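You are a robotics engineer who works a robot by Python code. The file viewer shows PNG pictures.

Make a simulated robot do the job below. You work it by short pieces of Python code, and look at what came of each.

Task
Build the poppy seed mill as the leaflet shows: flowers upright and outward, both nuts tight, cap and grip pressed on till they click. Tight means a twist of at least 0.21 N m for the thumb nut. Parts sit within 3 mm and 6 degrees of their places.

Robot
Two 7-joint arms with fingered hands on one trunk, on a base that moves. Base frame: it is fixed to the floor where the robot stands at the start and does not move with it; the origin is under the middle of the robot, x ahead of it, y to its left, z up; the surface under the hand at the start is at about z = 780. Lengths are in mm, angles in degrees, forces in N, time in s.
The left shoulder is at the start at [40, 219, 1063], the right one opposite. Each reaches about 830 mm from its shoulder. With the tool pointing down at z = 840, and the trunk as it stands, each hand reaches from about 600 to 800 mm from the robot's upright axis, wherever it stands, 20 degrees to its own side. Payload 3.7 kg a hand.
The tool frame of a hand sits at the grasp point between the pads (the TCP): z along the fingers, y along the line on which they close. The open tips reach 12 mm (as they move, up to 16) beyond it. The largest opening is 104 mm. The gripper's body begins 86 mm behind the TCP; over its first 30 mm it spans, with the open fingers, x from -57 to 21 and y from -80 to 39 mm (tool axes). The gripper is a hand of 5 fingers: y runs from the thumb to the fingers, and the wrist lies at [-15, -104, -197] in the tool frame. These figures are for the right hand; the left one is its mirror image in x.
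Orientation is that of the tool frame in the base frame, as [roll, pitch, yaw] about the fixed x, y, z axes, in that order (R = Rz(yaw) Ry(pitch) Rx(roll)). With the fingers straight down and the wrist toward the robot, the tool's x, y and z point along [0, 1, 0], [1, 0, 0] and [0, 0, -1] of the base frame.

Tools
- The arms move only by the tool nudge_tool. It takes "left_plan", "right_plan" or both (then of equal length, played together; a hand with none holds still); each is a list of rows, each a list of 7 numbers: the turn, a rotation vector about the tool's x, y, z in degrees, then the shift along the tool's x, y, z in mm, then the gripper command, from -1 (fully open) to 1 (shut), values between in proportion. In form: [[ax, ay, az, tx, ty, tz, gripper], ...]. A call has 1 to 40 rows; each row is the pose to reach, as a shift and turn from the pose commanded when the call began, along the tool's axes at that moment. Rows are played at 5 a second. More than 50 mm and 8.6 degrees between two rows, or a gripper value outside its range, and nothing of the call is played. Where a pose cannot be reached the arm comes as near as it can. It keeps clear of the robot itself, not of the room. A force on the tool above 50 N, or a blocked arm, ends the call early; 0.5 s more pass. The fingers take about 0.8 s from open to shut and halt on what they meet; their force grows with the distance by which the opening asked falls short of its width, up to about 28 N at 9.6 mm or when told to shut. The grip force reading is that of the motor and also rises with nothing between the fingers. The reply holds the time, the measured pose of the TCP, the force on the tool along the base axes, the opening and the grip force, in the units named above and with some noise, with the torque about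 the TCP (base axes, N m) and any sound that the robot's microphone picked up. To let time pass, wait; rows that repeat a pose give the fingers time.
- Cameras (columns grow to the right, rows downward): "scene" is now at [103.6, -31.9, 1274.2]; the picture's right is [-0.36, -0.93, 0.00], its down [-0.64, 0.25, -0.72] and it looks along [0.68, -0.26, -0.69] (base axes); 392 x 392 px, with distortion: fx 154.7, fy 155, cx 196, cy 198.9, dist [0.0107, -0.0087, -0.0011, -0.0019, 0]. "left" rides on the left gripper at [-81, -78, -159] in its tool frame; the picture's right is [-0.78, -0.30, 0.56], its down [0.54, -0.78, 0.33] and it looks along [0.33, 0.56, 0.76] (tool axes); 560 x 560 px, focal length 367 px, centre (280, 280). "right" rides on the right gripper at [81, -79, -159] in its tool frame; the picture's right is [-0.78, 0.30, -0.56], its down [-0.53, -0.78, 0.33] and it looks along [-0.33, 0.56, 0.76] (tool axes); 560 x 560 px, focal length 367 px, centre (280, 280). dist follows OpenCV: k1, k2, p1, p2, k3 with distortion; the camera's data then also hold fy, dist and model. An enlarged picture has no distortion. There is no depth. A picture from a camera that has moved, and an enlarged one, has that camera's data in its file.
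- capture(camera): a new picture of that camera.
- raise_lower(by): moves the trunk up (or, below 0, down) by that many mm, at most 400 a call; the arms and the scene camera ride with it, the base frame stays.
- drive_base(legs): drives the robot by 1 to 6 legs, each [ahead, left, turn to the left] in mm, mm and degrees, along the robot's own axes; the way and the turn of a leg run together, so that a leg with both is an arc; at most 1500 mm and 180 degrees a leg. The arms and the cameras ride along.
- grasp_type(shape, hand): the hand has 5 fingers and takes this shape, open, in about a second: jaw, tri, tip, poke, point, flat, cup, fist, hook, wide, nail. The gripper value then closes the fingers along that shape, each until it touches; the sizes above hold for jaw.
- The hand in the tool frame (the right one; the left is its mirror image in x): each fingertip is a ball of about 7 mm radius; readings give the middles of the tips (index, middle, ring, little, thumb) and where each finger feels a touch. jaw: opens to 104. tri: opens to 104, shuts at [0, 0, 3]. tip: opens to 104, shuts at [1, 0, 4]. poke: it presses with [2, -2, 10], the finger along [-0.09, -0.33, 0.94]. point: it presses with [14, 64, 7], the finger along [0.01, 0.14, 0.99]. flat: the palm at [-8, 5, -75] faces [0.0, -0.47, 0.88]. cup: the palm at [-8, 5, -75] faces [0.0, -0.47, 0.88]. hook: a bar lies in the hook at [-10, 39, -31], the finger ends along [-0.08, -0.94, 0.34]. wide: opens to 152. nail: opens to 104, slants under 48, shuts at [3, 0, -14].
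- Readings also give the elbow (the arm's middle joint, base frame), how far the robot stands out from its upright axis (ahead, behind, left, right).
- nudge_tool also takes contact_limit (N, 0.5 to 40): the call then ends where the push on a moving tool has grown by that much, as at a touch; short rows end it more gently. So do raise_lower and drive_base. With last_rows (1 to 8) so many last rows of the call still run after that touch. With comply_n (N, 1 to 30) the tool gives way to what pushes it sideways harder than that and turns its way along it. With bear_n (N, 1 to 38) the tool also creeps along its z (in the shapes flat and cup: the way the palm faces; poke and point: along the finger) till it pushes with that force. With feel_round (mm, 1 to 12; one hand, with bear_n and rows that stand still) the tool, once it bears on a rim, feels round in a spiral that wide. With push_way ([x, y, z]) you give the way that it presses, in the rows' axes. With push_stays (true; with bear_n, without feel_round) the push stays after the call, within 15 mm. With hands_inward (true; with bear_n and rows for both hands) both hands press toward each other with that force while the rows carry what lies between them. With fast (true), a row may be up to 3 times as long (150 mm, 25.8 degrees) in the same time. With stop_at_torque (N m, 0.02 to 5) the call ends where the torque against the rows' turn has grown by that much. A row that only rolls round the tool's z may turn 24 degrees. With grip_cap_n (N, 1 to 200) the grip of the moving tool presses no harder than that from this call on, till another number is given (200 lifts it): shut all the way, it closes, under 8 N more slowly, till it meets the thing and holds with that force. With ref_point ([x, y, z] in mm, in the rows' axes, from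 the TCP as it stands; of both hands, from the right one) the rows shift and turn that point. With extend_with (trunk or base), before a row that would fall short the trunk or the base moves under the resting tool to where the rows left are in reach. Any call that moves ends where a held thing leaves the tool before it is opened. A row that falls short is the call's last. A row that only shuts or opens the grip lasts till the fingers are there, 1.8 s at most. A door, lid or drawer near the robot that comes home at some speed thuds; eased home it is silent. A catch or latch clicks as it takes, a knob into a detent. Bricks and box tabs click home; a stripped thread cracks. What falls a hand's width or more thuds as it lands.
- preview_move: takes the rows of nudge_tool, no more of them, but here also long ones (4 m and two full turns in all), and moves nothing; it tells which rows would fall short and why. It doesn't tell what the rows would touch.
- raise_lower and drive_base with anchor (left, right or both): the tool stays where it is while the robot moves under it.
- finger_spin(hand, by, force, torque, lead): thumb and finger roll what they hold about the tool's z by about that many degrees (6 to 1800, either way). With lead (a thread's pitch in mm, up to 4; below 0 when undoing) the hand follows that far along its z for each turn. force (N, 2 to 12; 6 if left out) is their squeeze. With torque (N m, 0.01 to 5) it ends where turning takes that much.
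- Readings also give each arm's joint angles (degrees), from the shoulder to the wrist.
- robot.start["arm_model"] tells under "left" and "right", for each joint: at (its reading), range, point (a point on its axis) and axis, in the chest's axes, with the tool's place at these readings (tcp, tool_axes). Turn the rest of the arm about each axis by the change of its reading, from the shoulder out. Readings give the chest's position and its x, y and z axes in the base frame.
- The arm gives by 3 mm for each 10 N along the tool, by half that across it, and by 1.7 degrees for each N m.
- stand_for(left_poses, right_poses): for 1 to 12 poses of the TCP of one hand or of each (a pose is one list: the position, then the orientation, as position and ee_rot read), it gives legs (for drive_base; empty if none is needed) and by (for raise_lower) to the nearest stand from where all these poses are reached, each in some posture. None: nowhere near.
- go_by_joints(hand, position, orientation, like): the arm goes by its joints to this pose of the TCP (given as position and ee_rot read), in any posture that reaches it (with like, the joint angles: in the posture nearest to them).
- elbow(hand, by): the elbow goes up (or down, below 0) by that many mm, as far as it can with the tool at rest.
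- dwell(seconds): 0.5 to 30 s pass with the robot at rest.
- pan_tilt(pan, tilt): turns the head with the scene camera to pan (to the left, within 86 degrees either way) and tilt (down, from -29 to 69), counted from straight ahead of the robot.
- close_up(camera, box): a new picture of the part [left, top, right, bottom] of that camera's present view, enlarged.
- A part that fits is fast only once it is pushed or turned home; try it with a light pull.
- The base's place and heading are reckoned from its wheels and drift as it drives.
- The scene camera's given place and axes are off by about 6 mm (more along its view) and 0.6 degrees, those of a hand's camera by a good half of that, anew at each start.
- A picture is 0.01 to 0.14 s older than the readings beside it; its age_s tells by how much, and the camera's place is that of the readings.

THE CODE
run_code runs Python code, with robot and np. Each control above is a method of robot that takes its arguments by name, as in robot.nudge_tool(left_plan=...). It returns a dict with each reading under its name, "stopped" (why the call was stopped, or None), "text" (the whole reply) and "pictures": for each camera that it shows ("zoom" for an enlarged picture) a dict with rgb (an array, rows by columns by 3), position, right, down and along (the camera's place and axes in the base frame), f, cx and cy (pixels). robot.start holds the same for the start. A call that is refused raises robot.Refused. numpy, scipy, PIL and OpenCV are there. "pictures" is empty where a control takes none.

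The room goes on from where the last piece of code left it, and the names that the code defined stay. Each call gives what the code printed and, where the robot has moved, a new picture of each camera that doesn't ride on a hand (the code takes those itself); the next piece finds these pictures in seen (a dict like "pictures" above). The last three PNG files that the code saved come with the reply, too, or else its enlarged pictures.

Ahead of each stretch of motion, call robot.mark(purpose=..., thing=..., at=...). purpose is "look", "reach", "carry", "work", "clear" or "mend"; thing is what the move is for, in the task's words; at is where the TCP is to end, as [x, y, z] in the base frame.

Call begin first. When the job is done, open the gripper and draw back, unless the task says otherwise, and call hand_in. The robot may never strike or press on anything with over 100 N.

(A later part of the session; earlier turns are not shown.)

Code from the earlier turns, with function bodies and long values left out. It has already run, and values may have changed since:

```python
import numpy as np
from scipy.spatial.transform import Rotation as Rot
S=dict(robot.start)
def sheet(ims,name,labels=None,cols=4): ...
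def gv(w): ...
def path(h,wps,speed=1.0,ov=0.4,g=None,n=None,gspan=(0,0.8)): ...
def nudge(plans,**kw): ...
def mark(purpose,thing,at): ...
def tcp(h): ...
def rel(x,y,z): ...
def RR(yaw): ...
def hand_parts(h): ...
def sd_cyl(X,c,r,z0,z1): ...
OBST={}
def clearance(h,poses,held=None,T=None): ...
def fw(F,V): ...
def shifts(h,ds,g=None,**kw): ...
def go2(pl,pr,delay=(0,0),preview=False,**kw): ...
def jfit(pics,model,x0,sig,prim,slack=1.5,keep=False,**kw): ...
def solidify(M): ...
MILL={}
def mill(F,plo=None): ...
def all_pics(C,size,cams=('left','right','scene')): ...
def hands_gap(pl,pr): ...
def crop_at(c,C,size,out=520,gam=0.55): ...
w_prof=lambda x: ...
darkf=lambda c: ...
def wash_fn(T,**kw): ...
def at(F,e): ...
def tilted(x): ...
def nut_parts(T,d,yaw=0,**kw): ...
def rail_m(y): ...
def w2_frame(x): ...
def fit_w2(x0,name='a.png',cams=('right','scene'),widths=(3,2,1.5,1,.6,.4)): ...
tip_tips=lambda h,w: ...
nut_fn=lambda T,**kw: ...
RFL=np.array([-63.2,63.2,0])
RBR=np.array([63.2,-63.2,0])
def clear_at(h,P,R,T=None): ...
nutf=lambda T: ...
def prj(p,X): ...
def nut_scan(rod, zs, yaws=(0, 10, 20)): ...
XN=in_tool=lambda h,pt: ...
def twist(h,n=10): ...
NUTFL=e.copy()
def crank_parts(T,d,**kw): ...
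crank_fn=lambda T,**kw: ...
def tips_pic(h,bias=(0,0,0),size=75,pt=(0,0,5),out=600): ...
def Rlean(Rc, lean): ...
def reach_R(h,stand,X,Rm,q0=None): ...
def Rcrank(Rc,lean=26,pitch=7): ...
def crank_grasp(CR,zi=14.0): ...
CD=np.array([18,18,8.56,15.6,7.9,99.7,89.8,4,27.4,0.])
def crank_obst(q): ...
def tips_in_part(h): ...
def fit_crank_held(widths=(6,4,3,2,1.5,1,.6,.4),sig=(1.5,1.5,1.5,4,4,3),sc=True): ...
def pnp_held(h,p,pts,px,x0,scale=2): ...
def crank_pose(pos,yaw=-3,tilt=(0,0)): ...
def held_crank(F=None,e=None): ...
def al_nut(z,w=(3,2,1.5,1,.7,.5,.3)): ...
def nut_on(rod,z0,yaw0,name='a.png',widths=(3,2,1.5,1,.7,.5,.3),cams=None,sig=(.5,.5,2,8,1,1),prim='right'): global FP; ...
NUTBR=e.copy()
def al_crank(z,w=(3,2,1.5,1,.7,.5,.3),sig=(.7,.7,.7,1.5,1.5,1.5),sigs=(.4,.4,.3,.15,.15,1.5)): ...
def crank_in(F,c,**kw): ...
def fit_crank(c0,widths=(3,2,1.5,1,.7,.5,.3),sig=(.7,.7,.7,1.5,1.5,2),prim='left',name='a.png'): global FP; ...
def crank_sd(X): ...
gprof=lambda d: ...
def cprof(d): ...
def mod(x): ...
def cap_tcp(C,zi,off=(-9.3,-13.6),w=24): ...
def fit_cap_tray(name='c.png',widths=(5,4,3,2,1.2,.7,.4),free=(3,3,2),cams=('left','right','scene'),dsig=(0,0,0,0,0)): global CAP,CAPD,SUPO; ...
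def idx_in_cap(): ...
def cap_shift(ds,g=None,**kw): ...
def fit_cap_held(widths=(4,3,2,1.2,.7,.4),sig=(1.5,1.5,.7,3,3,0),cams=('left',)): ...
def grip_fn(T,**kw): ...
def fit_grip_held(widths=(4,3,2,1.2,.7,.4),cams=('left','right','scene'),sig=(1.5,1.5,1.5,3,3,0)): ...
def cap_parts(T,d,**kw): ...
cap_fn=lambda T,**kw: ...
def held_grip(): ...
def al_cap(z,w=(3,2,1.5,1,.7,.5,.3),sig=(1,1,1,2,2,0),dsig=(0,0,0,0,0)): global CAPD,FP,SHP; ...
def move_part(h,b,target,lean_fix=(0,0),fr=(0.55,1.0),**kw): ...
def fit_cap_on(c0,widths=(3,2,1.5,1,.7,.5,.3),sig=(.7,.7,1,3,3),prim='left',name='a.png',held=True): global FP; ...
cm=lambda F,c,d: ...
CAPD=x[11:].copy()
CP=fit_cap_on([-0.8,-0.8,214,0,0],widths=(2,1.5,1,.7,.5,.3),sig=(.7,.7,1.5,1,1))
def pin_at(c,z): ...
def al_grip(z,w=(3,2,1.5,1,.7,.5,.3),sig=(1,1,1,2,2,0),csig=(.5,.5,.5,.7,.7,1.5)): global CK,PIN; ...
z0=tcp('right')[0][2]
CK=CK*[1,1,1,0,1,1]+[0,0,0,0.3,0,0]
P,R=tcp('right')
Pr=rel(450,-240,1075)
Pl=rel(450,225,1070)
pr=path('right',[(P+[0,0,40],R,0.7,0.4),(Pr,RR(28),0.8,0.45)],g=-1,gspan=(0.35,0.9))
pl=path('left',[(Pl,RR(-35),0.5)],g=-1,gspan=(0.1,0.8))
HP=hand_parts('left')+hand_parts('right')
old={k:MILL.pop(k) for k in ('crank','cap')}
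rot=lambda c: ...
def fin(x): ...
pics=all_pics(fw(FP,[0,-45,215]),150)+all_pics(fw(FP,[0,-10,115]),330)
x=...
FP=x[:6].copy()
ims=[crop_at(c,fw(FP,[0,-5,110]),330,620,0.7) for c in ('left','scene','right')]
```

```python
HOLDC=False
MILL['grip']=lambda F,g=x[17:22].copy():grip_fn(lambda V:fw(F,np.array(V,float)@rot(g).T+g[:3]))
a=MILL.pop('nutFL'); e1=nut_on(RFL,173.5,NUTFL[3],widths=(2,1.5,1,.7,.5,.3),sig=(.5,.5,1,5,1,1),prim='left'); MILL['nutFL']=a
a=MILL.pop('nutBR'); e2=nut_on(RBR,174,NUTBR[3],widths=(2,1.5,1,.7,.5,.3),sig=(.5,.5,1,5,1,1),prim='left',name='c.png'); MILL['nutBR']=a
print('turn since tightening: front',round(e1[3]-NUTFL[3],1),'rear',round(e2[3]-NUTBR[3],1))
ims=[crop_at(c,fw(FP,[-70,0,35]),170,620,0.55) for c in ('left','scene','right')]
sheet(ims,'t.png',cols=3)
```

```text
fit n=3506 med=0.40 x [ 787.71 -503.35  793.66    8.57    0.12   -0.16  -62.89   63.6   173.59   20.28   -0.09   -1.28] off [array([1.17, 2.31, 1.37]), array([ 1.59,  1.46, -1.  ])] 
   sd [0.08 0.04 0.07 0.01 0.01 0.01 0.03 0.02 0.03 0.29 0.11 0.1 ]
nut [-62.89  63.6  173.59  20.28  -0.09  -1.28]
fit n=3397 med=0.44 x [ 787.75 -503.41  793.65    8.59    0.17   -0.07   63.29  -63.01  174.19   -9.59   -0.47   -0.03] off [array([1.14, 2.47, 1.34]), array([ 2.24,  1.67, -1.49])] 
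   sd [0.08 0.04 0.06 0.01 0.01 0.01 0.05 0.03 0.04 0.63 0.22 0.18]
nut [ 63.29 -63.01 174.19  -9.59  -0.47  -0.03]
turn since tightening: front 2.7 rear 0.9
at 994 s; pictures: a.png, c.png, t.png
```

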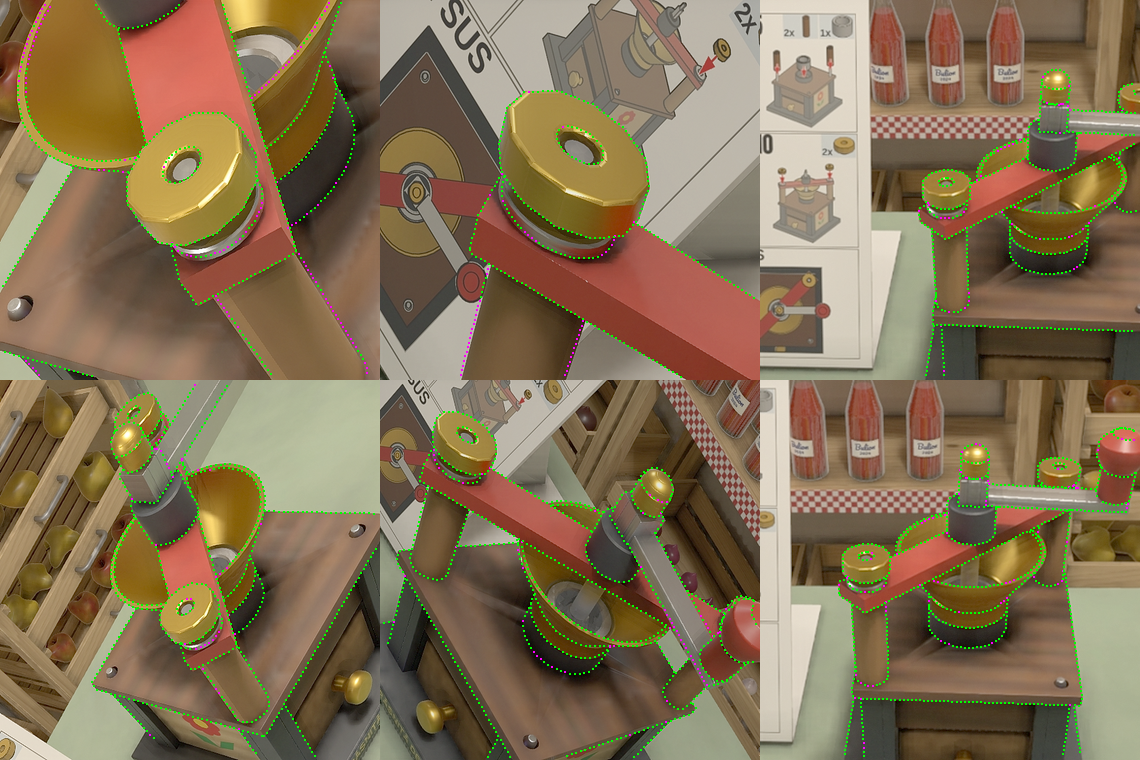

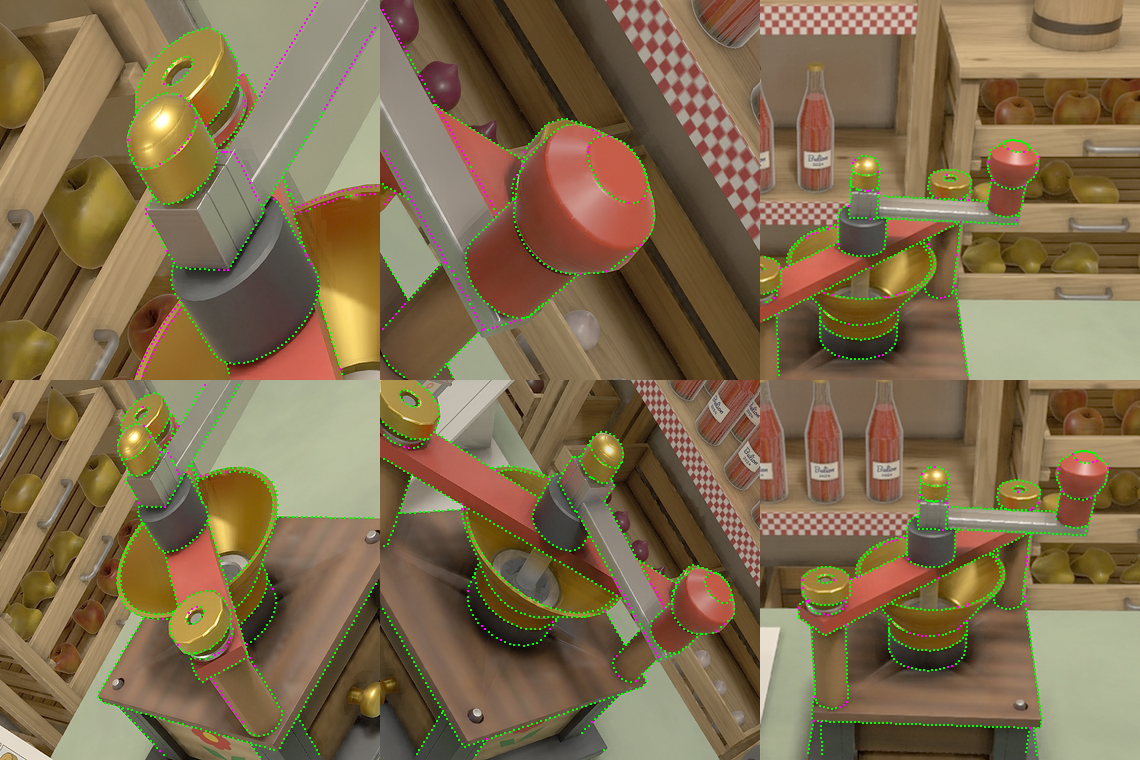

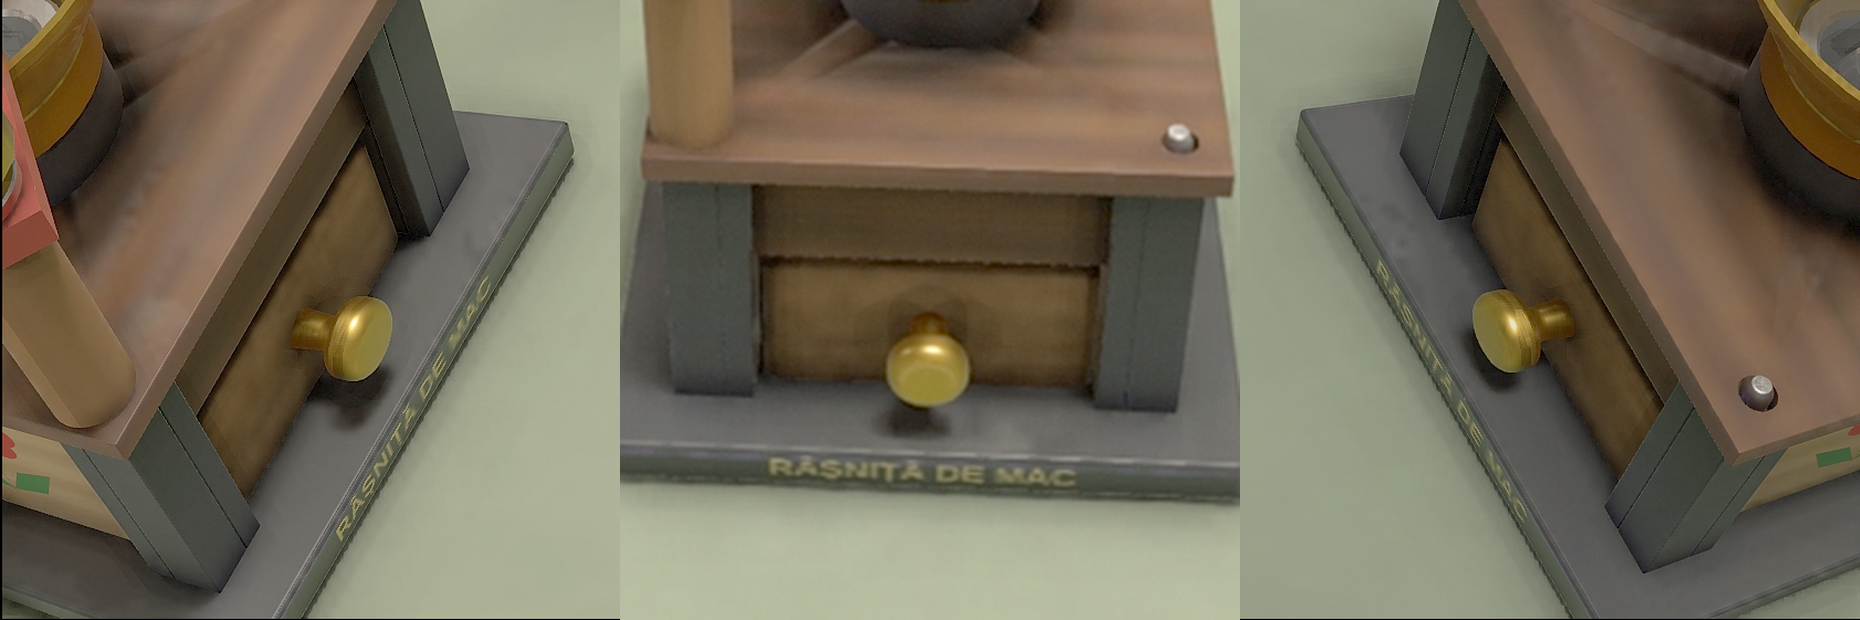

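```python
from PIL import Image
r = robot.capture(camera="scene")
print(r["text"][:1500])
for c in ["left","right"]:
    rr = robot.capture(camera=c)
    Image.fromarray(np.asarray(rr["pictures"][c]["rgb"]).astype(np.uint8)).resize((840,840), Image.LANCZOS).save(f"final_{c}.png")
Image.fromarray(np.asarray(r["pictures"]["scene"]["rgb"]).astype(np.uint8)).resize((980,980), Image.LANCZOS).save("final_scene.png")
```

```text
taken
at 997 s; pictures: final_left.png, final_right.png, final_scene.png
```

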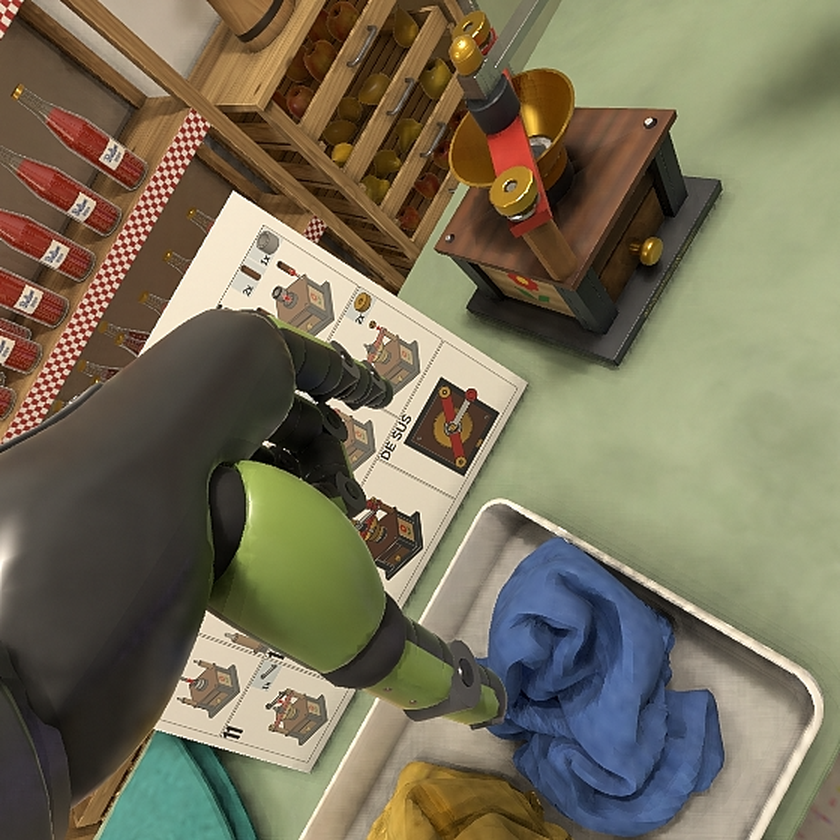

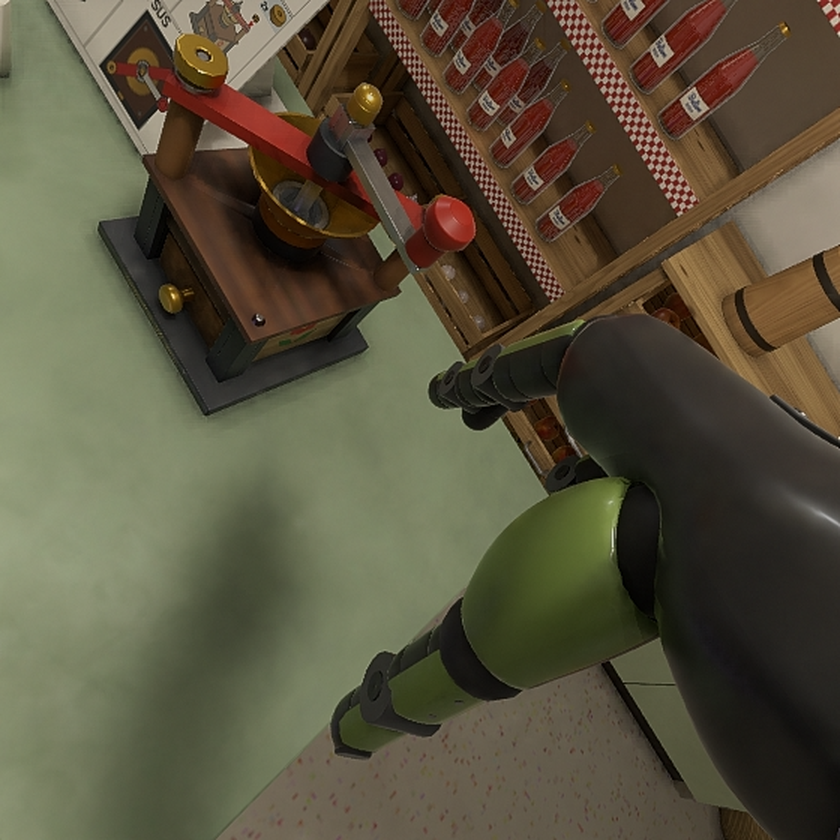

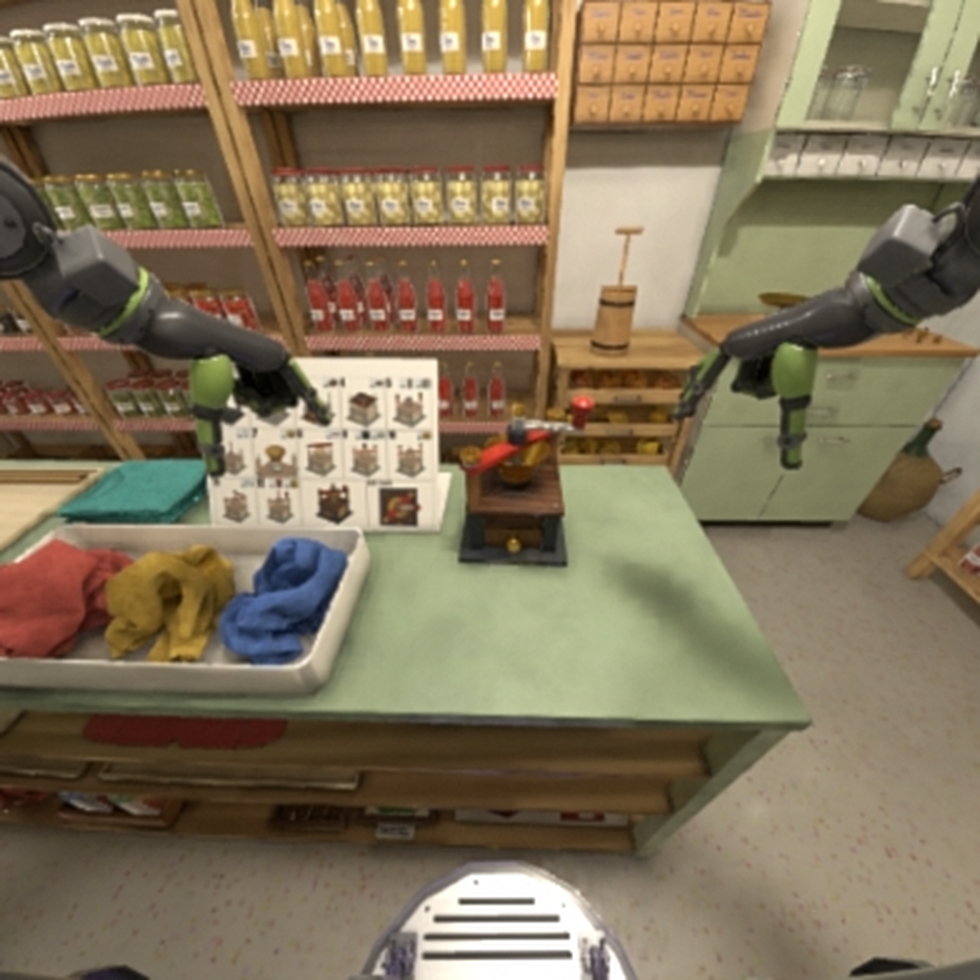

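Request:
hand_in()

```text
Handed in.
```

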